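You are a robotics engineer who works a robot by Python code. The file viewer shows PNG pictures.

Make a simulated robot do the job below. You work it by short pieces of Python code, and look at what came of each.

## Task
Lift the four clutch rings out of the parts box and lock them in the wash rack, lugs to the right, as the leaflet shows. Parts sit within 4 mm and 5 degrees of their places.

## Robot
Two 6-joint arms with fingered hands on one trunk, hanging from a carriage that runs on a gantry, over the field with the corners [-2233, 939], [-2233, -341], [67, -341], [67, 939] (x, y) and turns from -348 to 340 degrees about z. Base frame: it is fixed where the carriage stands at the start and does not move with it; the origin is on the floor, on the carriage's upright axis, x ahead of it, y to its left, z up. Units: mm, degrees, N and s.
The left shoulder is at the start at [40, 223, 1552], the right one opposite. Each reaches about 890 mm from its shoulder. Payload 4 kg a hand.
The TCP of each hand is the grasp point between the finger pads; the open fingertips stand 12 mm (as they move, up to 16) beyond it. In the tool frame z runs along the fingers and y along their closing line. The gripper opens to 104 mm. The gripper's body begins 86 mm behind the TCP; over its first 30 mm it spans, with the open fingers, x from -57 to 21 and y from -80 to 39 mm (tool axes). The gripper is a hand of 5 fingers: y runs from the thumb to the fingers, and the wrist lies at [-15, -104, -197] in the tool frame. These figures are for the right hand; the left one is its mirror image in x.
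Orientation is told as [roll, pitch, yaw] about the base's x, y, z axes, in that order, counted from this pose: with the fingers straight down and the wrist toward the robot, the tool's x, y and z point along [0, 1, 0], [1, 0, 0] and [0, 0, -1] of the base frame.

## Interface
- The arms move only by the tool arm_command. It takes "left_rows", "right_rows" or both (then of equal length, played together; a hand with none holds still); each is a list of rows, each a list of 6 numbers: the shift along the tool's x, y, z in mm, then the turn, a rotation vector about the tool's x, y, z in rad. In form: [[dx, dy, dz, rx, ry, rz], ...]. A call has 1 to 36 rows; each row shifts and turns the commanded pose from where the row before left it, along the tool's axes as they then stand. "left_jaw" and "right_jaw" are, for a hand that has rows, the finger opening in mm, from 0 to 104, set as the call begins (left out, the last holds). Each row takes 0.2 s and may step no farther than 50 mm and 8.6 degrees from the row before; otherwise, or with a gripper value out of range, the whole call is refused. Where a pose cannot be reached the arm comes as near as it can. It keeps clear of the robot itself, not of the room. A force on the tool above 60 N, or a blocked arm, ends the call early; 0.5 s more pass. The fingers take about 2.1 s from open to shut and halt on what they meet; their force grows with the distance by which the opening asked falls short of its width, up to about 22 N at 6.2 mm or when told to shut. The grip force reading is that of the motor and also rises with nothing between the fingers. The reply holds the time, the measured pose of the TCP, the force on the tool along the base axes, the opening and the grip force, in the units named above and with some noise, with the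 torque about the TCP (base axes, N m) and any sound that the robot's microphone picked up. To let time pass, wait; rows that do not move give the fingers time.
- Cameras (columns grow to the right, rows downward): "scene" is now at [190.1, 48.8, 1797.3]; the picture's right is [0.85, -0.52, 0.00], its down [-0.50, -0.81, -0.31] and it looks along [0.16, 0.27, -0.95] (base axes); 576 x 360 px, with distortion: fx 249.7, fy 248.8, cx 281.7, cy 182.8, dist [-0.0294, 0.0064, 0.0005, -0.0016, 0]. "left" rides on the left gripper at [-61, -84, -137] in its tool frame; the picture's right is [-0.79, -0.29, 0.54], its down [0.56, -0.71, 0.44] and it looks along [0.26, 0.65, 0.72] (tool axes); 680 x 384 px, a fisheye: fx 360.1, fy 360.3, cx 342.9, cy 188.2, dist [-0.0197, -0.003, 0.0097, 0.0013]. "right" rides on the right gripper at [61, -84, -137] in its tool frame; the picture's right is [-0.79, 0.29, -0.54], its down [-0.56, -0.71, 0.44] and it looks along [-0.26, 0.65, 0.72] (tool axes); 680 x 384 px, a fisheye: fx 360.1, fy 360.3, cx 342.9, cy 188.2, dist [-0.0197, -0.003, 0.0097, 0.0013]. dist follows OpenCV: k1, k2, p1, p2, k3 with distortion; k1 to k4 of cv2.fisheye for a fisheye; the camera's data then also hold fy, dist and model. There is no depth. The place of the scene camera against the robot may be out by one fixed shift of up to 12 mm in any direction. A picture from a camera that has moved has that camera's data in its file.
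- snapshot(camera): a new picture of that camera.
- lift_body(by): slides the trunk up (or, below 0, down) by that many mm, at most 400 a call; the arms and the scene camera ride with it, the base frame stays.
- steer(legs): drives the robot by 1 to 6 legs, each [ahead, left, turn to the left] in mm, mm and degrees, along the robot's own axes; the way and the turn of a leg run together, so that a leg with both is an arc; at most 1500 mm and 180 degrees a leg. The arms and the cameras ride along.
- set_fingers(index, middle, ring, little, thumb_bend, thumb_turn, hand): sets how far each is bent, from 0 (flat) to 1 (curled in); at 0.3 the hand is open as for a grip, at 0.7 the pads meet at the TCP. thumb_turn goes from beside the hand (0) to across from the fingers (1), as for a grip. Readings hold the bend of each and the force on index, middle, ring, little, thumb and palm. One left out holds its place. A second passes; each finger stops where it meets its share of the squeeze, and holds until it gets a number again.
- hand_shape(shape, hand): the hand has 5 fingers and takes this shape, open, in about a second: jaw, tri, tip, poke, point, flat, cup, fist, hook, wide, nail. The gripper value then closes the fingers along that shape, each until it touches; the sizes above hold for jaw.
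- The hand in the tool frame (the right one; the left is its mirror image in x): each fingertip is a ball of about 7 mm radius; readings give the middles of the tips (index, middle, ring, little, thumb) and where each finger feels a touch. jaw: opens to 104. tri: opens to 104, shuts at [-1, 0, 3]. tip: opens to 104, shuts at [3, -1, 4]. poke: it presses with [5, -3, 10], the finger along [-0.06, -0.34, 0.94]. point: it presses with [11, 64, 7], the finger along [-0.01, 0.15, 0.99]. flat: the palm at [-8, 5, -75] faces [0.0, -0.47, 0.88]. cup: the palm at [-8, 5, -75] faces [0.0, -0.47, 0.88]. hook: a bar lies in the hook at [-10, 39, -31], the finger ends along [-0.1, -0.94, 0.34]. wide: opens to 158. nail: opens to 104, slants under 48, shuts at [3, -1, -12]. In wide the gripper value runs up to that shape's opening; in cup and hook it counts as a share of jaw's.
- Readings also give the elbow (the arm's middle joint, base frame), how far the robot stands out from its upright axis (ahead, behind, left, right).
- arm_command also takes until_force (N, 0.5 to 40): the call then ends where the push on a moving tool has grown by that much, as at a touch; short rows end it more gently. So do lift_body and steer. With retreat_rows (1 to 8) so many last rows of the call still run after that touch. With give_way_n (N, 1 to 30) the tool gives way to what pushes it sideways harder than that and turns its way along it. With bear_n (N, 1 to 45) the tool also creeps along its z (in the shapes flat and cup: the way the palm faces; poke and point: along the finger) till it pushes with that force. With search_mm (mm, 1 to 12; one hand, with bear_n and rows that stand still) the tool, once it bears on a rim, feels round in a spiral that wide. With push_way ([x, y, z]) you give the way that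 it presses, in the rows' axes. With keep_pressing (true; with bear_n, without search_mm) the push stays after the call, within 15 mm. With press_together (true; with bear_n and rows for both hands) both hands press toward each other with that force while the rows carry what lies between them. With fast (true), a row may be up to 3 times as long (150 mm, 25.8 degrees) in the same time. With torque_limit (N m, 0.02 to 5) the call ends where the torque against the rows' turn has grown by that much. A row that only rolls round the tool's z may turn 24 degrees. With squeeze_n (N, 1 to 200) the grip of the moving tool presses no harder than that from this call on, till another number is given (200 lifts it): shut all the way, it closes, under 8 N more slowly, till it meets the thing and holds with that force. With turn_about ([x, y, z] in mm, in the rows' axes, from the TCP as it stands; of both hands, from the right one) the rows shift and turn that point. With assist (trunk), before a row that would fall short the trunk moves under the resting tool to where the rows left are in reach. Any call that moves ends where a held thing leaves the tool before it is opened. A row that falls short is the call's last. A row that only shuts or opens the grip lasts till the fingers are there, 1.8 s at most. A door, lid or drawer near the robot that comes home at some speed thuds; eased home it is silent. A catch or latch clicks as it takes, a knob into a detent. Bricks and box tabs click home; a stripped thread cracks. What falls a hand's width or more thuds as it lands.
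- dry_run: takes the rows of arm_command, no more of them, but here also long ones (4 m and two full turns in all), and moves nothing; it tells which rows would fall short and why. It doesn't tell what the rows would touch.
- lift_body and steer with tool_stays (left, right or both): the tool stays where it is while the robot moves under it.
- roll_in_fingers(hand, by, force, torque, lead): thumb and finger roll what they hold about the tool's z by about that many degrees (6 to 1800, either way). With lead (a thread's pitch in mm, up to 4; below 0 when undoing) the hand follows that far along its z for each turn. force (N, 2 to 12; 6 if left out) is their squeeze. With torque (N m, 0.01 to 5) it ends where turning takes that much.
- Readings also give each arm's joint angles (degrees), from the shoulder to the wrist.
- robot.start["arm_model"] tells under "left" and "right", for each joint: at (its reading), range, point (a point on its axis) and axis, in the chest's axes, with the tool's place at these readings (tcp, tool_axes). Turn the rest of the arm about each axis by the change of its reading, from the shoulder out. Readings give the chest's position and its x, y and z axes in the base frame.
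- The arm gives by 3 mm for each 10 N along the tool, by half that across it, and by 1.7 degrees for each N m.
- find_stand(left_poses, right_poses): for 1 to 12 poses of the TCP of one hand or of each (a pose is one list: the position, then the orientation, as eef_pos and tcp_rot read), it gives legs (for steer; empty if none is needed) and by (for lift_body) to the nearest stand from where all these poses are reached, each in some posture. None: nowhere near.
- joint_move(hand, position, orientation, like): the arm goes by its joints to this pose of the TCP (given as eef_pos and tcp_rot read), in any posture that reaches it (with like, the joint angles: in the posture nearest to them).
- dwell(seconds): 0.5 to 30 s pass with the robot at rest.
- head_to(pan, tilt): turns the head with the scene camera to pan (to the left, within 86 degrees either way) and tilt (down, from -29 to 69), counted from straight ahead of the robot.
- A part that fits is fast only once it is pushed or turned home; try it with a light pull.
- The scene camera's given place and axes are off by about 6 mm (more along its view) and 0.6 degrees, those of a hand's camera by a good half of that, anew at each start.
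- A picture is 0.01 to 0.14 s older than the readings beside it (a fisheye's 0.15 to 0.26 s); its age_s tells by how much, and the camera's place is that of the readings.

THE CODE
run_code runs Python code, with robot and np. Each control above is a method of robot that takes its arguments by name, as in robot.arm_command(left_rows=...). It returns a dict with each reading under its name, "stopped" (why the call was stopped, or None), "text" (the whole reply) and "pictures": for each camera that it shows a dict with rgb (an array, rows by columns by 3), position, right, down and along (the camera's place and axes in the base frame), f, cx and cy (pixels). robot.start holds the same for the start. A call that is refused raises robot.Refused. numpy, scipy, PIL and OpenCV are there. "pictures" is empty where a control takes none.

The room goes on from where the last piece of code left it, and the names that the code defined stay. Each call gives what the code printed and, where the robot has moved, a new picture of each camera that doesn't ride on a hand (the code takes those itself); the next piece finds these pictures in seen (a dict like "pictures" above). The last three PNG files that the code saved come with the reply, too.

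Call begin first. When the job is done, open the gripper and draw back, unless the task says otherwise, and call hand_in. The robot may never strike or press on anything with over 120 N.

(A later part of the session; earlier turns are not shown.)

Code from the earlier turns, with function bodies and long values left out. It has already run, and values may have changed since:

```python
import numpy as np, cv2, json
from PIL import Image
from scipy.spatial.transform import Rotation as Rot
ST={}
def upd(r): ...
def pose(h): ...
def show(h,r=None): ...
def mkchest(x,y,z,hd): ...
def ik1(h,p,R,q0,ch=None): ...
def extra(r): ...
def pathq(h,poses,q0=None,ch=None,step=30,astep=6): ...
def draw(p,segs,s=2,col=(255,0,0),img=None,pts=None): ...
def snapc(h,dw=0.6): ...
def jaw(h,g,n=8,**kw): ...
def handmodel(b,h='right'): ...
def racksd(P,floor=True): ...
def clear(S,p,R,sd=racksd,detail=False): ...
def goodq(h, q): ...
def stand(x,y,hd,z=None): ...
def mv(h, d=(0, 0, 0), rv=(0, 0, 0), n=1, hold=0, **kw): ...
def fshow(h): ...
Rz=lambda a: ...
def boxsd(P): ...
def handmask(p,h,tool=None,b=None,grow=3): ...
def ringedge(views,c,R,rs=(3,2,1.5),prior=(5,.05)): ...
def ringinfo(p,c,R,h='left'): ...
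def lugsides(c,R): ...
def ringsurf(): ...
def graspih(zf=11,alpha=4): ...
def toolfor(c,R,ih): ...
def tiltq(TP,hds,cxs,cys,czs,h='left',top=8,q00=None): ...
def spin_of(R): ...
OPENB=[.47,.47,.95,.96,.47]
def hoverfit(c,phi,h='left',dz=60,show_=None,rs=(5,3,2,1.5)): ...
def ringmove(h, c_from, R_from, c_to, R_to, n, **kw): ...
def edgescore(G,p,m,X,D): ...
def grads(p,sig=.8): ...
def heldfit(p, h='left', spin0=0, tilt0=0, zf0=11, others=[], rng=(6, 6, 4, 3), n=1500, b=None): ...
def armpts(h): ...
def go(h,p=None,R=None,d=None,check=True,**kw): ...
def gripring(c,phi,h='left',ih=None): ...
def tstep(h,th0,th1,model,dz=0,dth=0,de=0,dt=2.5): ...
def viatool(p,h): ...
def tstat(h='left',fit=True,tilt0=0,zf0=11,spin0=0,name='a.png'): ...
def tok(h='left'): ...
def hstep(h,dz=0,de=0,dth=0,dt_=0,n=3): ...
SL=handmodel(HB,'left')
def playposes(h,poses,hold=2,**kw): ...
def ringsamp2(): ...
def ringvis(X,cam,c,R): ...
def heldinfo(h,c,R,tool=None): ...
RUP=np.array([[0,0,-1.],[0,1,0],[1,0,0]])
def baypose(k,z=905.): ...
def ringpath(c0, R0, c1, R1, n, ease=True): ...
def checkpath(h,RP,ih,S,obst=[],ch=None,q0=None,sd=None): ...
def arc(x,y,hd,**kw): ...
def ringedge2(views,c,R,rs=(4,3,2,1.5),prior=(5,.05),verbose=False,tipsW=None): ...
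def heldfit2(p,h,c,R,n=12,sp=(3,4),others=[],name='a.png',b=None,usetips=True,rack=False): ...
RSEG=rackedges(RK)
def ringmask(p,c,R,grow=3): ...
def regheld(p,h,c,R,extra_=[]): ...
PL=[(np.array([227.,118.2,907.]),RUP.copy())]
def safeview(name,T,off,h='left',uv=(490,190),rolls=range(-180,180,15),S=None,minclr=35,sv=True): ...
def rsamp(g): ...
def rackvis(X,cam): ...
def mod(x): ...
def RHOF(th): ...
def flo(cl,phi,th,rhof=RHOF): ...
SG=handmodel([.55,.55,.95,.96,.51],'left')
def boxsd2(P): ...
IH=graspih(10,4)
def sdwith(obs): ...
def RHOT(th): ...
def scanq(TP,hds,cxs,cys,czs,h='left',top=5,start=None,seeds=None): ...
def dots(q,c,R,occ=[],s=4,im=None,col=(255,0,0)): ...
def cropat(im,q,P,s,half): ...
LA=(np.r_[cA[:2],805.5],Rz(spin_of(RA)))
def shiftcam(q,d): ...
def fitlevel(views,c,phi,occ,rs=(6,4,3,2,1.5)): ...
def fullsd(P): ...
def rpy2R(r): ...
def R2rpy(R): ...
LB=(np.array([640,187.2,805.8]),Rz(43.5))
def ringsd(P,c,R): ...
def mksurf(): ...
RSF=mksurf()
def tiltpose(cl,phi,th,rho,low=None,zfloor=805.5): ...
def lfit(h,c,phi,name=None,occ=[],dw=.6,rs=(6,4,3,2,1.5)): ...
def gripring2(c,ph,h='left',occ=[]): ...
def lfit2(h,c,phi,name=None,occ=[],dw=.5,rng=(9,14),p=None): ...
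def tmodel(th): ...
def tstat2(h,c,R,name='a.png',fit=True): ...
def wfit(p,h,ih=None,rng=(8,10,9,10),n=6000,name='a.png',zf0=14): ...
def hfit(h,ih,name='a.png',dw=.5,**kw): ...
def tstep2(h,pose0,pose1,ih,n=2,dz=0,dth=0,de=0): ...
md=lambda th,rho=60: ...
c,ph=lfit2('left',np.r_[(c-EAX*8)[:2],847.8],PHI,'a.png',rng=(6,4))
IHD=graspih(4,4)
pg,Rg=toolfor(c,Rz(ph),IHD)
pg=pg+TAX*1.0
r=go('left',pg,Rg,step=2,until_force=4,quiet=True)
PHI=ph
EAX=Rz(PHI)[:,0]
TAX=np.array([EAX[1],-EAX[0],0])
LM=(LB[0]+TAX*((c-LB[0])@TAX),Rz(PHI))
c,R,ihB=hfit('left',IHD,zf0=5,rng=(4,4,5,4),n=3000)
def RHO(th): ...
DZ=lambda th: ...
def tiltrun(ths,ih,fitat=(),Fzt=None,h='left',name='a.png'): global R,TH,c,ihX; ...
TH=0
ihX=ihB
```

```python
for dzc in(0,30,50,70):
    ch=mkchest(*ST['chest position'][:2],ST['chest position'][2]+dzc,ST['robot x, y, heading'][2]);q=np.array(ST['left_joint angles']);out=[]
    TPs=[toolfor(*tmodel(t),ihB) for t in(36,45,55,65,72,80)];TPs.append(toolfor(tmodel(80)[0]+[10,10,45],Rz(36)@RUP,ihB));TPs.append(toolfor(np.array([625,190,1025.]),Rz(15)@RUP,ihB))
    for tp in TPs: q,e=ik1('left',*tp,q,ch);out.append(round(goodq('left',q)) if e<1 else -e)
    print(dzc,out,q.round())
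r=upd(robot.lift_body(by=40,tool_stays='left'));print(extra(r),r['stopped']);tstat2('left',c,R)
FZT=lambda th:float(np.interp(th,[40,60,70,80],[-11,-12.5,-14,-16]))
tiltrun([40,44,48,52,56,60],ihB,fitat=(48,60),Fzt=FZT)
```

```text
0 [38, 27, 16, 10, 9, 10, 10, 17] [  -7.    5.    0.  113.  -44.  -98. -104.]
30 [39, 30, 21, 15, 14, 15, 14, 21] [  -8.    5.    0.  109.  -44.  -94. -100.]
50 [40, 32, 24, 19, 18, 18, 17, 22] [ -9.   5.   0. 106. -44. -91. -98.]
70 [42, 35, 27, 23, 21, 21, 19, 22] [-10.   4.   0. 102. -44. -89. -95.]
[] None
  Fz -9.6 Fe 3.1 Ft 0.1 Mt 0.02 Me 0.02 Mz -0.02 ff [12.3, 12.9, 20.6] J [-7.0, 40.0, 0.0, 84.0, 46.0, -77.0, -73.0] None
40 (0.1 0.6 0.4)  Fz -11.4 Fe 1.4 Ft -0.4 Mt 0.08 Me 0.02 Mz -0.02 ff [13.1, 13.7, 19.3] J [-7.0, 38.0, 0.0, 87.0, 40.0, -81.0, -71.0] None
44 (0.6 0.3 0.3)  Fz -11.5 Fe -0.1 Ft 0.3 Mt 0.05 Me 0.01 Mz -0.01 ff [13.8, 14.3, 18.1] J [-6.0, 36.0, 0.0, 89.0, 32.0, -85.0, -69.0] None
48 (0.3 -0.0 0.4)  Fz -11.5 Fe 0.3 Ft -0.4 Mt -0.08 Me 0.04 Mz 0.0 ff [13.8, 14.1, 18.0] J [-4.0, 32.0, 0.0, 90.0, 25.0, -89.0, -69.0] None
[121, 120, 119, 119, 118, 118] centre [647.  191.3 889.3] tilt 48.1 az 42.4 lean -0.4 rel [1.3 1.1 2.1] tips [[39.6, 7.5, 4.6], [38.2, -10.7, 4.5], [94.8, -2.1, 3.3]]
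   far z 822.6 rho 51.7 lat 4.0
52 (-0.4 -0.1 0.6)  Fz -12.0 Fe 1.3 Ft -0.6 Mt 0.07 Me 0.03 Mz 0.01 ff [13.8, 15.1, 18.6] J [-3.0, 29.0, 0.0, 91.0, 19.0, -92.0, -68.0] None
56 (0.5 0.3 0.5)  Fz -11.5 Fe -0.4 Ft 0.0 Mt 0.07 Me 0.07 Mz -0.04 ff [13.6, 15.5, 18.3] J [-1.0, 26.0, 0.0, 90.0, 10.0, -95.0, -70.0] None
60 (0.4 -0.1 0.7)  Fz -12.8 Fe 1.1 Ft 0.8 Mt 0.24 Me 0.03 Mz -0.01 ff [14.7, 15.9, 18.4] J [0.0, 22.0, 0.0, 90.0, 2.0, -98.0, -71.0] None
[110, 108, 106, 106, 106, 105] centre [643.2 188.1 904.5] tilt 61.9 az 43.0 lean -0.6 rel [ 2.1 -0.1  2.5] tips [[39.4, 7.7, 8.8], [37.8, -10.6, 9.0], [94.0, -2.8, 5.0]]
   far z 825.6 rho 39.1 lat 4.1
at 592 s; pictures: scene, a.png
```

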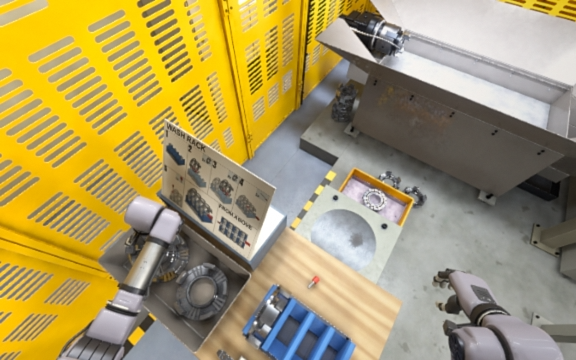

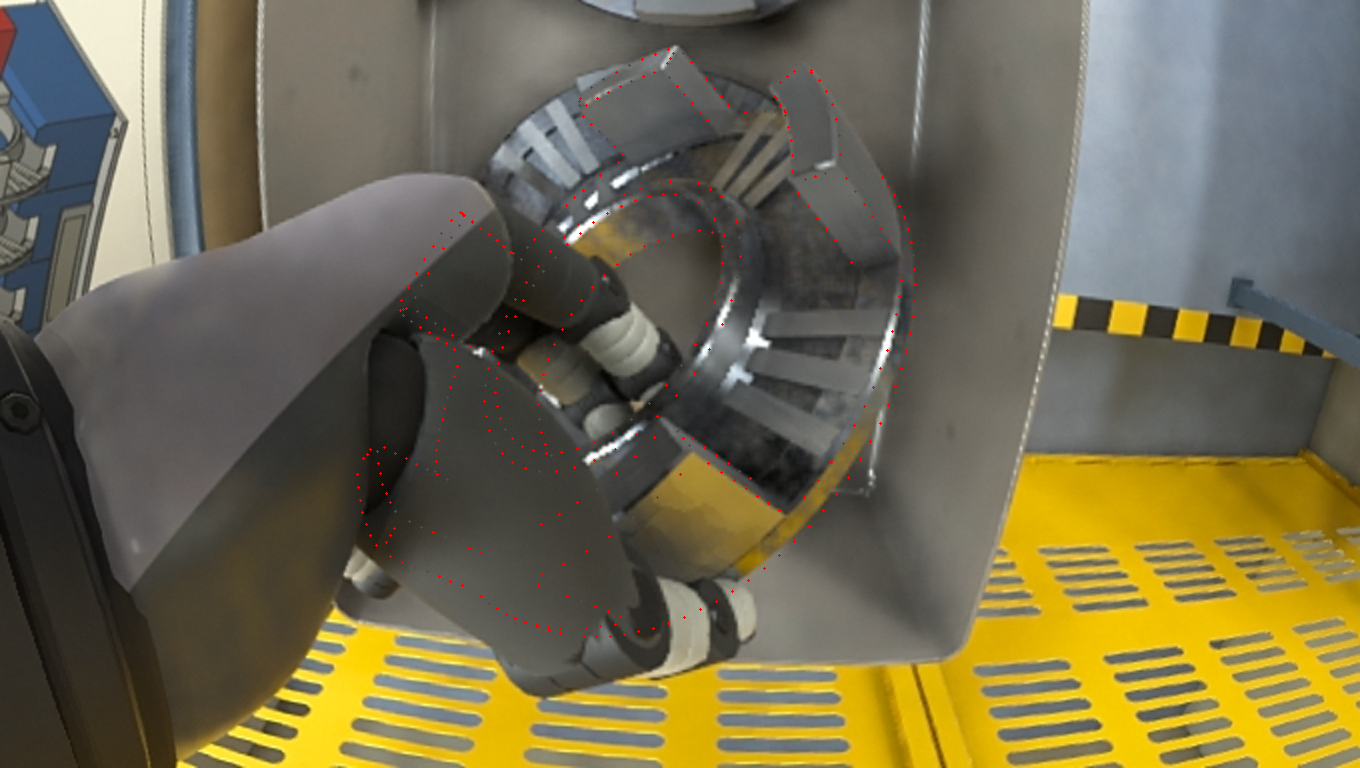

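```python
tiltrun([63,66,69,72,75,78,81],ihB,fitat=(69,81),Fzt=FZT)
X=RSF@R.T+c;print('box',boxsd(X).min(),'lower',ringsd(X,*LB).min())
```

```text
63 (1.5 0.4 0.2)  Fz -9.9 Fe 1.5 Ft -0.2 Mt 0.09 Me 0.08 Mz -0.07 ff [13.3, 15.5, 18.7] J [2.0, 18.0, 0.0, 88.0, -5.0, -98.0, -72.0] None
66 (0.5 0.3 1.3)  Fz -10.5 Fe 1.5 Ft -0.0 Mt 0.12 Me 0.08 Mz 0.0 ff [13.7, 15.3, 18.4] J [3.0, 16.0, 0.0, 86.0, -11.0, -99.0, -72.0] None
69 (0.7 0.3 1.2)  Fz -15.2 Fe 0.5 Ft -0.4 Mt 0.11 Me 0.05 Mz 0.05 ff [14.7, 17.5, 16.7] J [4.0, 13.0, 0.0, 84.0, -17.0, -100.0, -73.0] None
[133, 132, 132, 131, 129, 128] centre [636.  179.6 916.9] tilt 74.5 az 44.1 lean -0.4 rel [ 3.4 -1.2  2.3] tips [[39.2, 8.7, 3.7], [38.2, -9.0, 4.8], [94.6, -2.0, -0.2]]
   far z 830.6 rho 31.9 lat 5.4
72 (0.8 -0.0 0.3)  Fz -13.5 Fe 1.1 Ft -1.2 Mt 0.15 Me 0.0 Mz -0.06 ff [16.0, 16.8, 17.3] J [5.0, 11.0, 0.0, 82.0, -24.0, -99.0, -73.0] None
75 (0.8 0.2 0.7)  Fz -15.3 Fe 1.6 Ft -0.2 Mt 0.1 Me -0.04 Mz -0.04 ff [15.8, 17.2, 17.4] J [6.0, 8.0, 0.0, 79.0, -29.0, -99.0, -73.0] None
78 (0.4 0.3 0.3)  Fz -13.5 Fe 0.8 Ft -1.4 Mt 0.06 Me -0.02 Mz 0.04 ff [16.2, 17.1, 17.0] J [7.0, 6.0, 0.0, 77.0, -34.0, -99.0, -72.0] None
81 (0.1 0.2 0.9)  Fz -14.8 Fe 1.2 Ft -0.4 Mt 0.01 Me 0.0 Mz -0.02 ff [16.1, 17.6, 16.9] J [8.0, 5.0, 0.0, 74.0, -39.0, -98.0, -72.0] None
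[133, 132, 131, 131, 102, 98] centre [627.3 172.  927.1] tilt 88.0 az 38.7 lean -3.1 rel [-1.3 -0.9  3.8] tips [[38.7, 6.5, 7.8], [38.1, -12.1, 7.4], [93.9, -5.0, 4.3]]
   far z 837.8 rho 22.8 lat 8.1
box 20.56230724578603 lower 0.21964502197420188
at 600 s; pictures: scene, a.png
```

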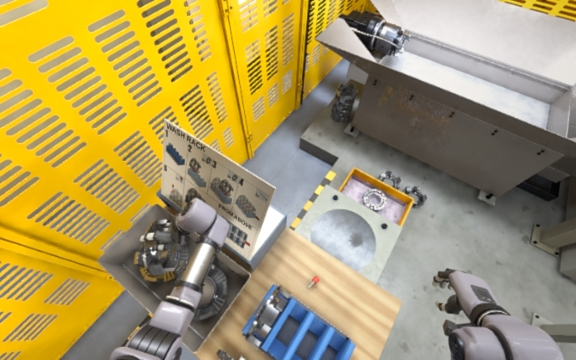

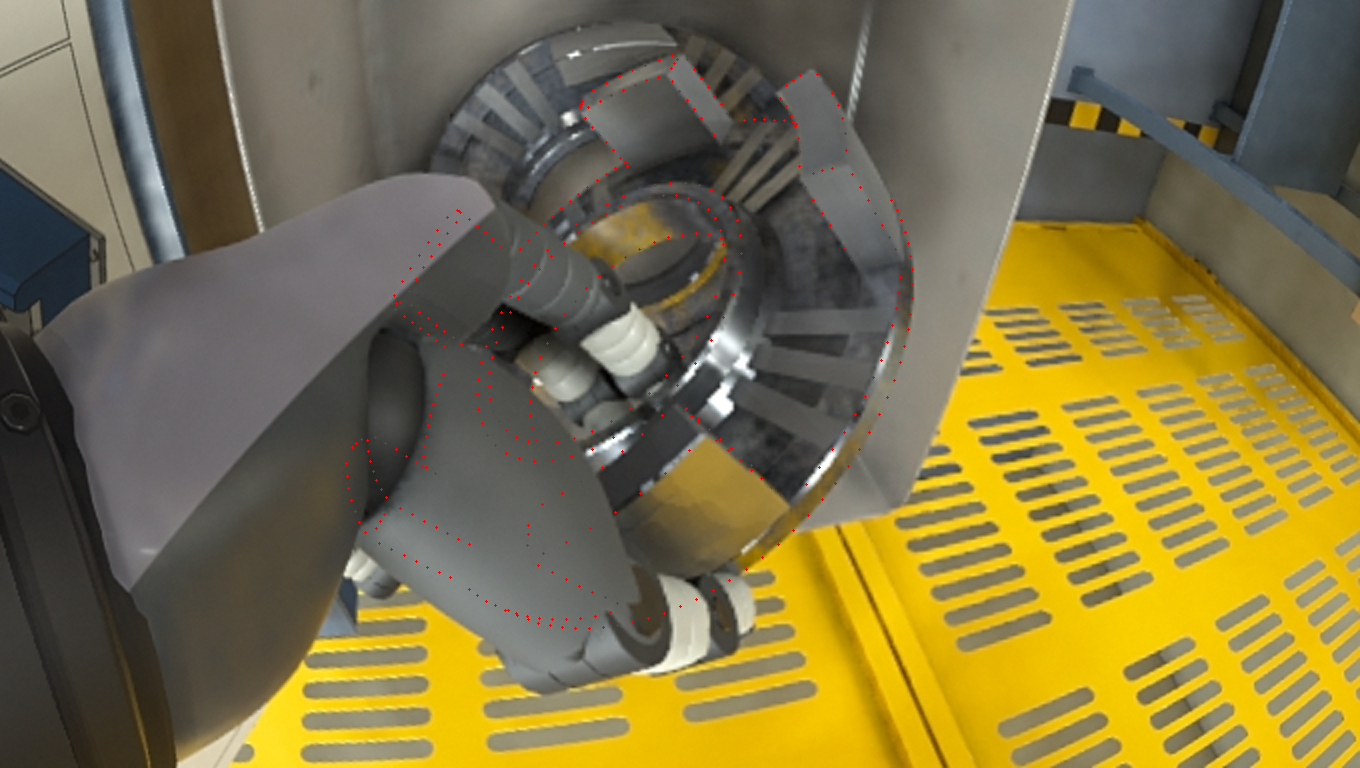

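```python
hstep('left',dz=14,n=6);tstat2('left',c,R)
c,R,ihB=hfit('left',ihX,zf0=7,rng=(5,6,6,8),n=3000)
RP=ringpath(c,R,np.array([620,185,1035.]),Rz(18)@RUP,22);TP,ok,qs=checkpath('left',RP,ihB,SL,[LA,LB])
if ok:
    playposes('left',TP);fshow('left');c,R,ihB=hfit('left',ihB,zf0=7,rng=(5,6,6,8),n=3000)
cb,Rb=baypose(1,906.5);cb[0]-=1
TP=[toolfor(cb+[0,0,130],Rb,ihB),toolfor(cb+[0,0,60],Rb,ihB),toolfor(cb,Rb,ihB)];TP.append((TP[-1][0]+[-50,0,0],TP[-1][1]));TP.append((TP[-1][0]+[-25,0,50],TP[-1][1]))
print(clear(SL,*TP[2],sdwith(PL),True))
o=scanq(TP,[-70,-85,-100],[-500,-400,-300,-200],[340,420,500,580],[ST['chest position'][2]],top=8,seeds=[ST['left_joint angles']])
```

```text
Fz -20.1 Fe -0.2 Ft -0.1 Mt 0.11 Me -0.03 Mz 0.0 ff [19.4, 18.7, 15.7] J [8.0, 5.0, 0.0, 77.0, -39.0, -100.0, -73.0] None
[133, 132, 132, 131, 131, 131] centre [627.2 172.3 938.2] tilt 91.0 az 42.3 lean -1.8 rel [ 2.5 -3.8  2.8] tips [[39.5, 8.4, 4.1], [39.0, -10.2, 5.2], [93.8, -3.9, 1.3]]
   far z 848.7 rho 17.8 lat 6.0
ring clr 10.0 hand clr 76.9 ikerr 0.0 jump 2.2 margin 14.1 qend [  -5.    5.    0.  110.  -41. -101. -104.]
left pos [616.6, 181.0, 1108.3] rot [-18.5, 81.9, 177.7] F [-0.7, 0.7, -19.5] M [0.0, -0.08, 0.02] gap 42.8 gf 21.7 J [-4.2, 4.8, 0.0, 108.9, -41.6, -100.7, -103.6] stopped None
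   ff [19.4, 18.4, 0.0, 0.1, 15.7, 0.0] tips [[-8.8, 34.0, 5.1], [9.9, 33.6, 4.8], [26.5, -3.9, -66.7], [42.6, -7.0, -70.1], [0.8, -20.8, 1.0]]
[136, 135, 134, 133, 133, 130] centre [ 620.6  183.6 1034.9] tilt 90.4 az 19.0 lean -0.5 rel [ 2.9 -3.9  3.1] tips [[39.5, 9.0, 3.1], [38.9, -9.7, 4.3], [93.7, -3.6, 0.2]]
   far z 945.4 rho 16.7 lat -8.7
{'index': 43.0, 'middle': 33.8, 'ring': 64.4, 'little': 74.1, 'thumb': 18.3, 'palm': 74.9, 'wrist': 112.4}
25.5 -85 -500 500 1489.0 [26, 36, 41, 35, 33] [  12.   25.    0.   84.  -20.  -89. -104.] [  9.  12.   0.  78. -33. -82. -97.]
24.0 -100 -500 580 1489.0 [24, 35, 38, 40, 29] [  3.  42.   0.  82.  -3. -91. -89.] [  6.  27.   0.  74. -18. -86. -86.]
23.5 -100 -500 500 1489.0 [24, 31, 41, 35, 24] [-22.  57.   0. 100.  12. -91. -70.] [-11.  32.   0.  92. -13. -91. -80.]
23.1 -85 -500 340 1489.0 [23, 33, 42, 39, 29] [-27.  49.   0. 114.  -0. -92. -77.] [-20.  22.   0. 105. -25. -86. -89.]
21.7 -85 -500 420 1489.0 [22, 33, 43, 39, 30] [ -5.  34.   0. 101. -12. -93. -96.] [ -5.  16.   0.  93. -29. -85. -95.]
20.7 -70 -500 340 1489.0 [28, 37, 34, 25, 21] [   2.   17.    0.  101.  -25.  -87. -115.] [  -4.    4.    0.   94.  -39.  -77. -109.]
15.1 -85 -400 420 1489.0 [16, 27, 31, 21, 15] [  -4.   16.    0.  108.  -30.  -99. -103.] [ -6.   0.   0.  97. -45. -87. -98.]
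14.9 -85 -400 340 1489.0 [15, 27, 36, 24, 17] [ -20.   23.    0.  120.  -24. -100.  -96.] [-20.   2.   0. 108. -44. -86. -96.]
at 608 s; pictures: scene, a.png
```

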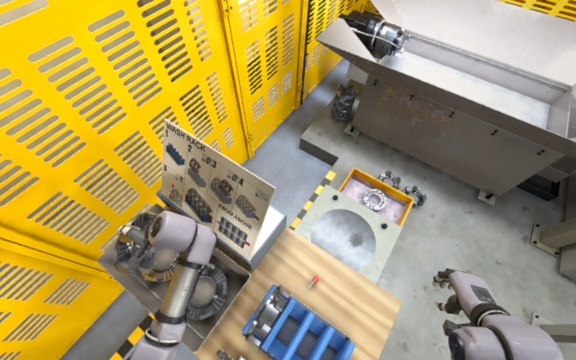

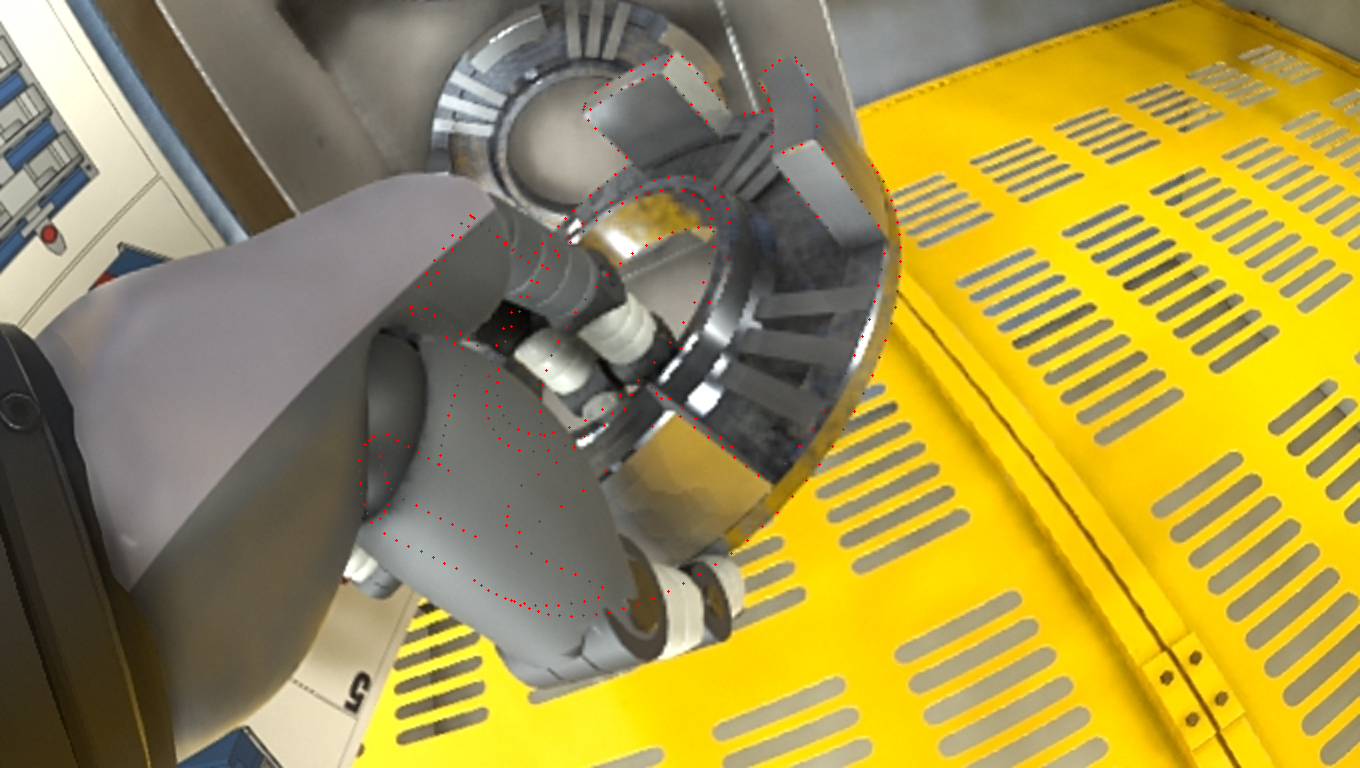

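```python
r=upd(robot.lift_body(by=85,until_force=15));print(extra(r),r['stopped']);fshow('left')
TP=[toolfor(cb+[0,0,210],Rb,ihB)]+TP
o=scanq(TP,[-80,-90,-100],[-560,-500,-440,-380],[380,440,500],[ST['chest position'][2]],top=8,seeds=[ST['left_joint angles']])
```

```text
[] None
left pos [617.1, 181.3, 1193.1] rot [-19.0, 81.7, 177.0] F [0.4, 0.5, -19.8] M [0.05, -0.12, -0.01] gap 42.5 gf 22.2 J [-4.3, 4.9, 0.0, 109.1, -41.2, -100.8, -103.9] stopped None
   ff [19.2, 18.4, 0.0, 0.0, 15.8, 0.0] tips [[-8.4, 34.4, 4.9], [9.6, 35.0, 5.4], [26.5, -3.9, -66.7], [42.6, -7.0, -70.1], [0.8, -20.8, 1.0]]
30.0 -90 -560 380 1574.7 [30, 41, 52, 37, 46, 45] [-36.  67.   0. 105.  14. -80. -63.] [-14.  26.   0.  79. -21. -70. -80.]
27.8 -80 -560 380 1574.7 [30, 42, 47, 28, 38, 40] [ -4.  37.   0.  95.  -8. -85. -99.] [ -2.  17.   0.  72. -31. -66. -91.]
24.8 -80 -500 440 1574.7 [26, 39, 38, 25, 29, 27] [   7.   22.    0.   91.  -22.  -89. -107.] [  6.   8.   0.  66. -40. -68. -90.]
23.9 -80 -500 380 1574.7 [24, 37, 42, 39, 32, 30] [  -5.   29.    0.  102.  -16.  -91. -101.] [ -5.  10.   0.  77. -37. -69. -90.]
23.9 -100 -500 500 1574.7 [24, 34, 45, 30, 39, 39] [-21.  55.   0.  99.  10. -91. -71.] [ -6.  24.   0.  72. -21. -76. -77.]
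23.7 -90 -500 380 1574.7 [24, 34, 45, 47, 42, 41] [-29.  53.   0. 112.   4. -91. -71.] [-15.  19.   0.  84. -28. -74. -81.]
22.5 -90 -560 440 1574.7 [29, 41, 45, 22, 35, 46] [-11.  48.   0.  94.   3. -86. -86.] [ -3.  23.   0.  69. -24. -69. -84.]
21.7 -90 -500 440 1574.7 [22, 34, 46, 36, 40, 40] [-11.  40.   0. 101.  -5. -93. -88.] [ -5.  17.   0.  75. -30. -74. -84.]
at 614 s; pictures: scene
```

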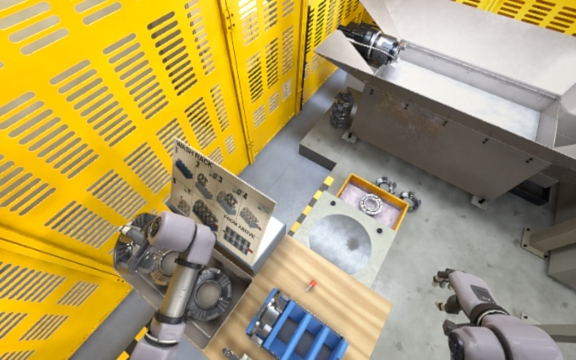

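```python
arc(-490,410,-84,until_force=15);fshow('left')
def hfit2(h,ih,name='a.png',occ=[]):
    p=snapc(h,.6);P_,R_=p['tool'];z0=((np.array(ST[h+'_fingertips'])[:2].mean(0)-ih[0])@ih[1])[2]
    c,R=wfit(p,h,ih,name=None,zf0=z0,rng=(4,4,4,6),n=2500);off=regheld(p,h,c,R,occ)
    if name: Image.fromarray(dots(p,c,R,s=2,im=draw(p,RSEG,s=2,col=(0,255,0)))).save(name)
    return c,R,(R_.T@(c-P_),R_.T@R),off
P_,R_=pose('left');c,R=P_+R_@ihB[0],R_@ihB[1]
RP=ringpath(c,R,cb+[-4,0,200],Rb,14)+ringpath(cb+[-4,0,200],Rb,cb+[-1,0,90],Rb,12);TP,ok,qs=checkpath('left',RP,ihB,SL,PL,sd=sdwith(PL))
if ok:
    playposes('left',TP);fshow('left');c,R,ihB,off=hfit2('left',ihB,occ=PL)
```

```text
[] None [-487.3, 403.8, -84.2] 625.6
left pos [9.4, 126.8, 1193.4] rot [-18.8, 81.6, 163.2] F [-0.7, -0.4, -20.1] M [-0.09, -0.05, -0.02] gap 42.5 gf 21.9 J [-4.3, 4.9, 0.0, 109.2, -41.3, -100.8, -104.0] stopped None
   ff [19.3, 18.0, 0.0, 0.0, 15.5, 0.0] tips [[-8.4, 34.4, 4.9], [9.6, 35.0, 5.4], [26.5, -3.9, -66.7], [42.6, -7.0, -70.1], [0.8, -20.8, 1.0]]
ring clr 21.8 hand clr 43.0 ikerr 0.0 jump 2.9 margin 14.0 qend [ -4.  23.   0.  80. -23. -74. -91.]
left pos [150.6, 116.4, 1069.3] rot [-19.6, 81.7, 157.8] F [-0.3, 0.3, -20.2] M [-0.06, -0.1, 0.02] gap 42.5 gf 21.9 J [-3.8, 22.5, 0.0, 79.5, -23.7, -73.7, -91.0] stopped None
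   ff [19.4, 18.0, 0.0, 0.0, 15.7, 0.0] tips [[-8.4, 34.4, 4.9], [9.6, 35.0, 5.4], [26.5, -3.9, -66.7], [42.6, -7.0, -70.1], [0.8, -20.8, 1.0]]
[113, 113, 113, 113, 112, 112] centre [158.  118.3 995.9] tilt 90.2 az 0.5 lean -0.7 rel [ 3.3 -4.   3.6] tips [[39.4, 7.6, 6.5], [37.6, -10.3, 7.2], [93.9, -5.1, 3.4]]
rack seen at offset [1.  0.4 1.4] 104
at 632 s; pictures: scene, a.png
```

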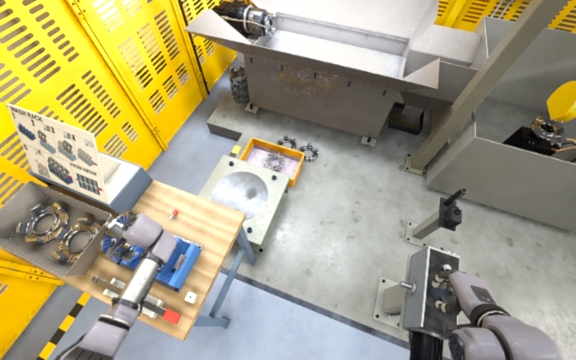

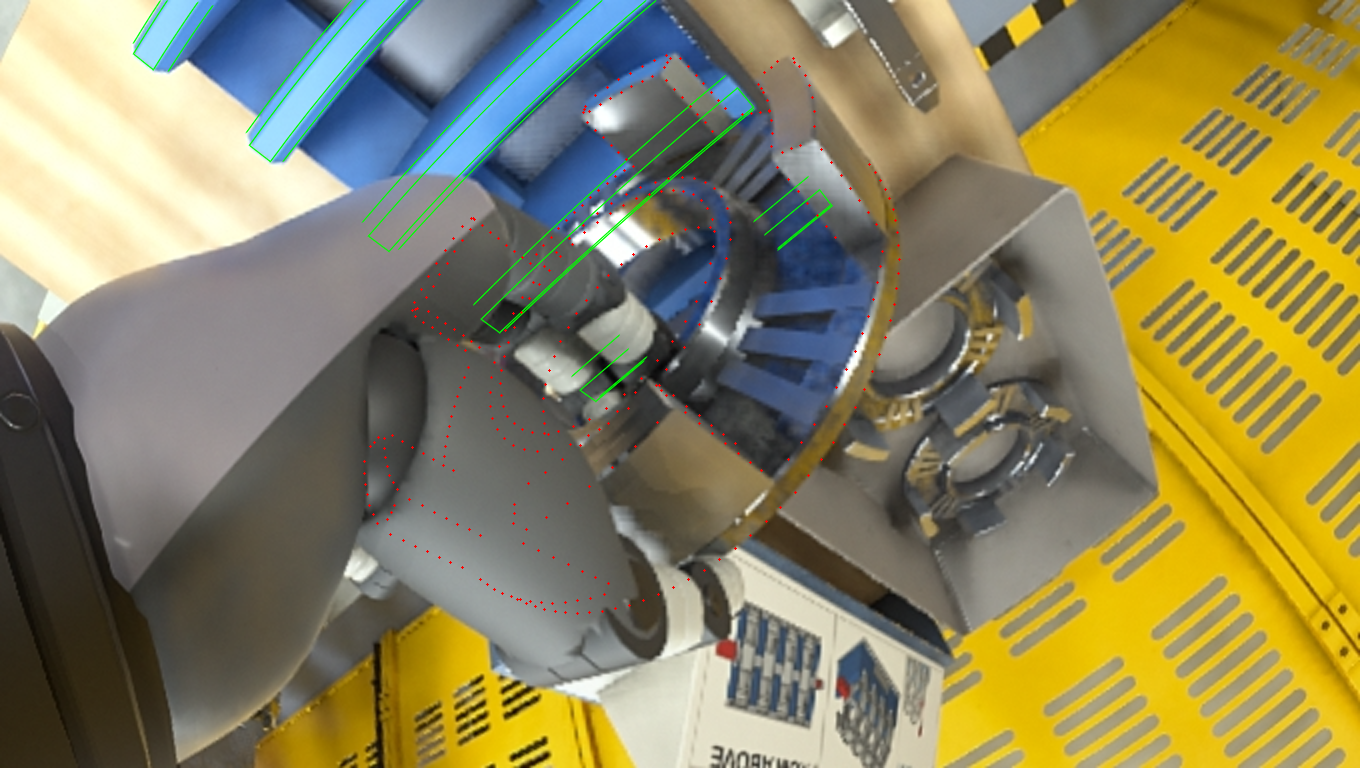

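```python
def seat(h,c,R,off,k,dx=-1,Rt=None):
    cb,Rb=baypose(k,906.5);cb=cb+[dx,0,0]+off;Rb=Rb if Rt is None else Rt
    ringmove(h,c,R,np.r_[cb[:2],c[2]],Rb,3)
    d=c[2]-cb[2]-8
    r=mv(h,(0,0,-d),n=int(d/4),hold=2,until_force=4);fshow(h)
    if r['stopped']: return False
    r=mv(h,(0,0,-16),n=8,hold=2,until_force=4);fshow(h)
    for i in range(12):
        F=np.array(ST[h+'_contact_force'])
        if F[2]>-2.5 and abs(F[1])<2.5: break
        d=np.array([np.clip(F[0]*.1,-.5,.5),np.clip(F[1]*.25,-1,1),np.clip((F[2]+.5)*.3,-2.5,1.5)])
        r=mv(h,d,n=1,hold=3);print(d.round(1),ST[h+'_eef_pos'],ST[h+'_contact_force'],ST[h+'_moment'])
    return True
ok=seat('left',c,R,off,1)
c,R,ihX,off=hfit2('left',ihB,occ=PL);fshow('left')
```

```text
left pos [152.5, 116.0, 990.6] rot [-23.7, 81.1, 153.1] F [0.2, 0.1, -19.3] M [-0.03, -0.1, -0.01] gap 42.5 gf 21.7 J [2.3, 18.2, 0.0, 57.8, -31.3, -59.5, -84.4] stopped None
   ff [19.4, 17.9, 0.1, 0.0, 15.8, 0.0] tips [[-8.4, 34.4, 4.9], [10.1, 35.0, 6.4], [26.5, -3.9, -66.7], [42.6, -7.0, -70.1], [0.8, -20.8, 1.0]]
left pos [150.6, 116.0, 983.2] rot [-24.2, 81.0, 152.6] F [0.1, 0.7, -19.2] M [-0.04, -0.1, 0.0] gap 42.5 gf 21.7 J [2.9, 17.9, 0.0, 55.6, -32.2, -58.1, -83.5] stopped stopped in row 6 (left hand): the force on the tool changed by as much as was asked; the commanded pose now lies on the row's line, as far along as the tool got
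   ff [18.8, 17.8, 0.0, 0.0, 15.6, 0.1] tips [[-8.4, 34.4, 4.9], [9.5, 34.8, 5.4], [26.5, -3.9, -66.7], [42.6, -7.0, -70.1], [0.8, -20.8, 1.0]]
[ 0.   0.2 -2.5] [153.4, 115.9, 981.2] [-1.4, 2.8, -14.5] [0.05, -0.07, -0.04]
[-0.1  0.7 -2.5] [153.8, 115.8, 980.3] [0.1, 1.0, -8.3] [0.07, -0.12, -0.01]
[ 0.   0.2 -2.3] [153.2, 116.9, 979.5] [1.3, 3.1, -4.4] [0.08, -0.12, 0.02]
[ 0.1  0.8 -1.2] [152.8, 116.1, 978.8] [0.3, 0.8, -3.2] [-0.03, -0.15, -0.03]
[ 0.   0.2 -0.8] [153.8, 116.8, 976.9] [0.2, 0.1, -2.3] [0.02, -0.19, -0.01]
[110, 110, 107, 95, 93, 89] centre [158.7 119.  908. ] tilt 88.9 az -0.9 lean 0.6 rel [ 2.5 -2.9  3.3] tips [[39.1, 8.1, 6.2], [38.4, -9.7, 5.2], [92.6, -4.2, 0.8]]
rack seen at offset [1.2 0.5 1.3] 96
left pos [153.8, 116.8, 976.9] rot [-24.7, 81.1, 152.0] F [1.1, 0.1, -2.4] M [-0.03, -0.16, -0.01] gap 38.7 gf 21.7 J [3.4, 17.6, 0.0, 53.5, -33.2, -56.8, -82.3] stopped None
   ff [12.7, 12.0, 0.0, 0.0, 21.4, 0.1] tips [[-8.1, 30.0, 3.2], [9.7, 29.5, 4.9], [26.5, -3.9, -66.7], [42.6, -7.0, -70.1], [1.0, -24.4, 2.5]]
at 645 s; pictures: scene, a.png
```

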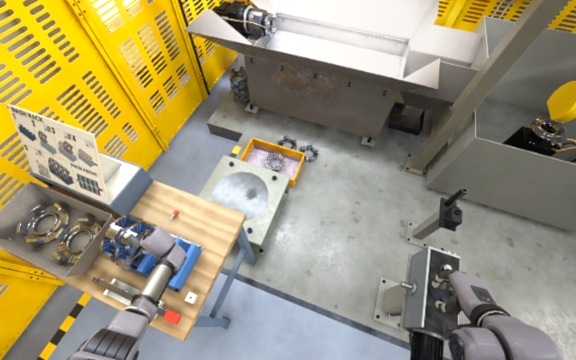

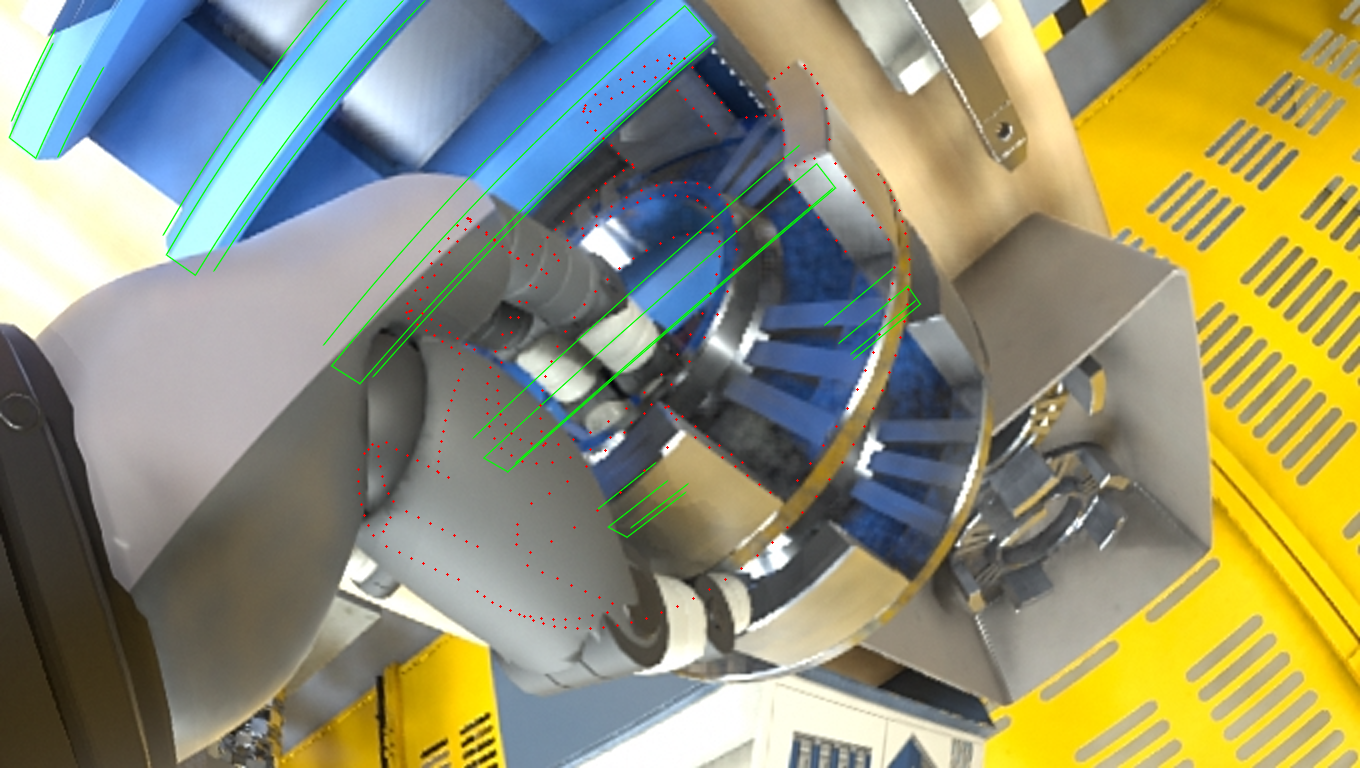

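```python
PL.append((c-off,R))
jaw('left',56,n=6);fshow('left');print(ST['left_bend'],ST['left_touch'])
S_=handmodel(ST['left_bend'][:5],'left');P_,R_=pose('left')
for d in [(0,0,0),(-20,0,0),(-40,0,0),(-55,0,3),(-75,0,45)]: print(d,clear(S_,P_+d,R_,fullsd,True))
print('bay3 held',clear(SL,P_-[138.2,0,0],R_,racksd,True),'open',clear(S_,P_-[138.2,0,0],R_,racksd,True),'back',[round(clear(S_,P_-[138.2+d,0,0],R_,racksd),1) for d in(10,20,30,40,50)])
r=mv('left',(-55,0,1),n=9,hold=1,until_force=4);print(r['stopped'],ST['left_finger forces'])
if not r['stopped']:
    mv('left',(-25,0,50),n=4,hold=1);p=snapc('left',.7);m=handmask(p,'left',b=OPENB)
    c,R,sc=ringedge2([(p,m)],*PL[1],rs=(5,4,3,2,1.5),verbose=True);heldinfo('left',c,R);off=regheld(p,'left',c,R,PL[:1]);PL[1]=(c-off,R)
    Image.fromarray(dots(p,c,R,s=2)).save('a.png')
```

```text
left pos [151.3, 117.1, 975.2] rot [-24.5, 81.2, 152.3] F [-0.2, -0.3, -0.5] M [-0.02, 0.0, -0.01] gap 57.1 gf 0.0 J [3.3, 17.5, 0.0, 53.5, -33.3, -56.8, -82.2] stopped None
   ff [0.1, 0.0, 0.1, 0.0, 0.1, 0.0] tips [[-9.0, 34.9, 3.8], [10.6, 35.2, 4.8], [25.8, -7.0, -56.5], [42.2, -8.8, -61.7], [-0.1, -35.8, 2.6]]
[0.48, 0.48, 0.95, 0.96, 0.47, 1.0] [[-10.0, 26.0, 3.4], [11.4, 25.6, 5.9], None, None, [-0.5, -20.7, 3.0]]
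(0, 0, 0) {'index': 2.5, 'middle': 3.7, 'ring': -0.6, 'little': 16.6, 'thumb': 8.2, 'palm': 39.5, 'wrist': 73.5}
(-20, 0, 0) {'index': 5.6, 'middle': 6.8, 'ring': 17.2, 'little': 31.7, 'thumb': 7.8, 'palm': 59.0, 'wrist': 91.2}
(-40, 0, 0) {'index': 22.7, 'middle': 23.5, 'ring': 36.9, 'little': 49.8, 'thumb': 7.4, 'palm': 62.5, 'wrist': 96.1}
(-55, 0, 3) {'index': 36.5, 'middle': 34.3, 'ring': 47.9, 'little': 54.8, 'thumb': 14.4, 'palm': 52.8, 'wrist': 97.9}
(-75, 0, 45) {'index': 33.7, 'middle': 34.3, 'ring': 72.3, 'little': 84.4, 'thumb': 60.7, 'palm': 79.4, 'wrist': 140.1}
bay3 held {'index': 7.2, 'middle': -4.3, 'ring': 24.1, 'little': 36.2, 'thumb': 82.8, 'palm': 40.0, 'wrist': 113.9} open {'index': 7.2, 'middle': -4.9, 'ring': 23.7, 'little': 35.8, 'thumb': 82.8, 'palm': 40.0, 'wrist': 113.9} back [np.float64(-7.0), np.float64(-6.2), np.float64(-5.7), np.float64(-5.3), np.float64(1.6)]
None [0.0, 0.0, 0.0, 0.0, 0.0, 0.0]
n 255 inl 183 med 0.3
centre [156.9 118.6 909.6] tilt 91.8 az -0.5 lean 0.4 rel [ 2.8 -5.8  3.4] tips [[83.2, 9.4, 82.6], [81.7, -10.1, 82.7], [152.5, -3.9, 72.4]]
rack seen at offset [1.7 0.3 1. ] 69
at 653 s; pictures: scene, a.png
```

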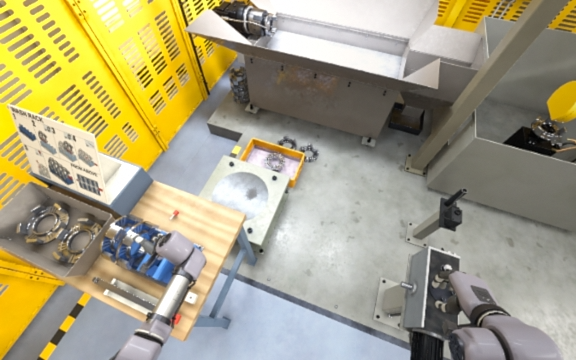

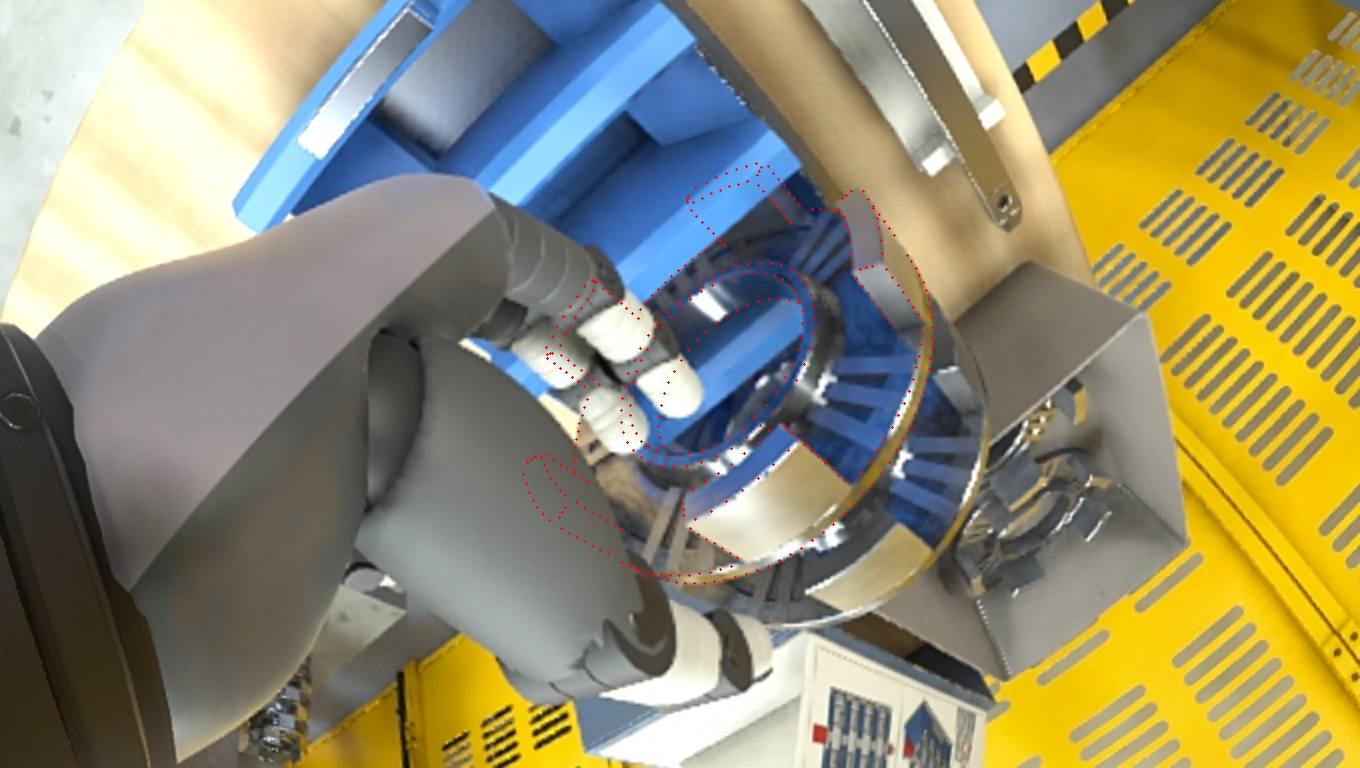

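```python
OBS=[LA,LB]
def RHOF(th): return float(np.interp(th,[0,15,25,35,45,90],[89.5,87,76,60,45,45]))
for al in(0,4):
    ih=graspih(9,al);pg,Rg=toolfor(*LB,ih);print(al,clear(S_,pg,Rg,boxsd,True),[round(clear(S_,pg+[0,0,d],Rg,boxsd),1) for d in(15,30,60)])
IHF=graspih(9,2);TP=[toolfor(LB[0]+[0,0,110],LB[1],IHF)]
for th in[0,10,20,30,40,50,60,70,80,88]:
    a,b=flo(LB[0],43.5,th,RHOF);pt,Rt=toolfor(a,b,IHF);TP.append((pt,Rt));X=RSF@b.T+a;X=X[X[:,2]>820]
    print(th,a.round(),pt.round(),'ring',boxsd(X[X[:,2]>830]).min().round(),ringsd(X,*LA).min().round(),round(clear(SG,pt,Rt,sdwith([LA])),1))
o=scanq(TP[:6],[-70,-76],[61],[300,340,380],[1390,1410,1430],top=5)
o=scanq(TP[5:]+[toolfor(np.array([620,185,1035.]),Rz(18)@RUP,IHF)],[-70.6],[61],[340],[1410,1440,1470,1500],top=5)
```

```text
0 {'index': 3.4, 'middle': 3.2, 'ring': 33.2, 'little': 23.8, 'thumb': 4.1, 'palm': 11.7, 'wrist': 15.6} [np.float64(18.2), np.float64(28.0), np.float64(32.9)]
4 {'index': 3.8, 'middle': 3.5, 'ring': 29.9, 'little': 20.2, 'thumb': -0.5, 'palm': 3.5, 'wrist': 7.0} [np.float64(14.5), np.float64(25.0), np.float64(31.2)]
0 [640. 187. 806.] [688. 233. 818.] ring 22.0 17.0 1.9
10 [640. 187. 821.] [686. 231. 845.] ring 20.0 14.0 25.4
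20 [642. 189. 836.] [684. 230. 870.] ring 21.0 13.0 41.9
30 [647. 194. 851.] [684. 230. 894.] ring 24.0 17.0 47.7
40 [652. 198. 863.] [682. 228. 915.] ring 26.0 21.0 55.7
50 [649. 196. 874.] [673. 219. 933.] ring 26.0 20.0 76.5
60 [640. 187. 883.] [656. 203. 947.] ring 21.0 13.0 75.9
70 [630. 177. 890.] [637. 186. 956.] ring 14.0 7.0 58.8
80 [619. 167. 894.] [618. 167. 961.] ring 8.0 1.0 39.9
88 [610. 158. 895.] [602. 152. 962.] ring 2.0 -2.0 23.6
36.2 -70 61 300 1410 [36, 41, 50, 44, 42, 37] [ -30.   76.    0.   81.  128.  -59. -102.] [-21.  56.   0. 104.  51. -78. -54.]
34.0 -70 61 300 1430 [42, 34, 49, 47, 46, 36] [ -24.   70.    0.   78.  120.  -62. -101.] [-18.  51.   0. 101.  48. -79. -58.]
32.5 -76 61 380 1410 [38, 40, 51, 49, 45, 33] [-27.  74.   0.  79. 126. -57. -97.] [-14.  52.   0.  99.  50. -82. -53.]
31.8 -76 61 340 1430 [32, 34, 48, 42, 40, 42] [ -33.   75.    0.   77.  132.  -55. -105.] [-24.  57.   0. 101.  53. -73. -51.]
31.1 -76 61 380 1430 [44, 31, 50, 50, 43, 33] [-22.  69.   0.  77. 118. -61. -96.] [-12.  48.   0.  96.  46. -82. -56.]
17.1 -70.6 61 340 1500 [35, 28, 23, 21, 21, 17, 17] [ -4.  34.   0.  82.  34. -80. -70.] [ -6.   1.   0. 103. -50. -94. -96.]
15.7 -70.6 61 340 1470 [32, 23, 17, 16, 16, 17, 18] [ -7.  38.   0.  89.  37. -83. -66.] [  -4.    2.    0.  107.  -50.  -97. -101.]
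10.5 -70.6 61 340 1440 [30, 19, 12, 10, 12, 13, 14] [ -9.  42.   0.  95.  41. -85. -63.] [  -3.    2.    0.  111.  -50. -101. -105.]
5.4 -70.6 61 340 1410 [28, 15, 7, 5, 7, 9, 10] [-11.  47.   0. 100.  45. -87. -58.] [  -0.    2.    0.  115.  -51. -105. -110.]
at 653 s; pictures: none, as the robot has not moved
```

```python
mv('left',(0,0,130),n=5)
arc(61,335,-72);show('left')
IHF=graspih(9,1);ph_,Rh_=toolfor(LB[0]+[0,0,130],LB[1],IHF);dzc=ST['chest position'][2]-1420
qs,w,j=pathq('left',[(ph_+[0,0,dzc],Rh_)]);print(qs[-1].round(),w,j,min(goodq('left',q) for q in qs),dzc)
go('left',ph_+[0,0,dzc],Rh_,quiet=True);stand(61,335,-72,1420)
pg,Rg=toolfor(*LB,IHF);go('left',pg+[0,0,60],Rg,quiet=True)
c,ph=lfit2('left',LB[0],43.5,'a.png',rng=(6,6))
```

```text
[] None [56.0, 337.7, -72.1] 657.7
left pos [670.0, 173.8, 1155.3] rot [-24.6, 81.1, 164.6] F [-0.4, -0.2, -0.5] M [0.01, 0.03, 0.02] gap 57.0 gf 0.0 J [-6.6, 15.5, 0.0, 102.2, -29.6, -92.2, -100.3] stopped None
[-28.  77.   0.  82. 126. -57. -97.] 2.0537833150526867 23.878164554261943 15.089823371236264 154.0999999999999
bad path 2.0537833150526867 23.878164554261943 [-28.  77.   0.  82. 126. -57. -97.] 31.947593421261153 18.58553435187187
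Traceback (most recent call last):
  File "code149", line 5, in <module>
    go('left',ph_+[0,0,dzc],Rh_,quiet=True);stand(61,335,-72,1420)
    ~~^^^^^^^^^^^^^^^^^^^^^^^^^^^^^^^^^^^^^
  File "code83", line 12, in go
    print('bad path',w,j,qs[-1].round(),np.abs(qs[:,5]).min(),qs[:,1].min());raise Short()
                                                                             ^^^^^^^^^^^^^
Short
at 658 s; pictures: scene
```

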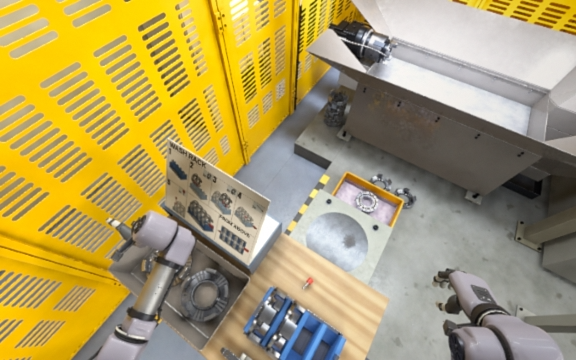

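```python
pm,Rm=toolfor(*flo(LB[0],43.5,45,RHOF),IHF);pm=np.r_[pm[:2]-[20,10],1100]
qs,w,j=pathq('left',[(pm,Rm),(ph_+[0,0,dzc],Rh_)]);print(w,j,min(goodq('left',q) for q in qs))
go('left',pm,Rm,quiet=True);go('left',ph_+[0,0,dzc],Rh_,quiet=True);stand(61,335,-72,1420)
pg,Rg=toolfor(*LB,IHF);go('left',pg+[0,0,60],Rg,quiet=True)
c,ph=lfit2('left',LB[0],43.5,'a.png',rng=(6,6))
```

```text
2.7109528587150295e-11 14.76849028808158 11.565328494532665
[] None
[] None
[65.5, 338.4, -72.1] [62.4, 336.9, 1419.9]
left pos [689.9, 230.6, 947.0] rot [-0.3, -1.1, -136.5] F [1.1, 0.2, -0.2] M [0.03, -0.02, 0.01] gap 57.0 gf 0.1 J [-27.7, 76.7, 0.0, 82.1, 125.4, -57.5, -96.8] stopped None
right pos [-129.5, -143.5, 1022.7] rot [0.0, 0.0, -72.1] F [0.0, 0.1, 0.0] M [0.02, -0.01, 0.02] gap 28.5 gf 0.1 J [-12.7, 22.2, 0.0, 131.1, 14.4, -79.5, 14.6] stopped None
ring [641.1 187.  804.5] spin 42.9 axis [ 0. -0.  1.] [150, 150, 148, 146, 145]
at 668 s; pictures: scene, a.png
```

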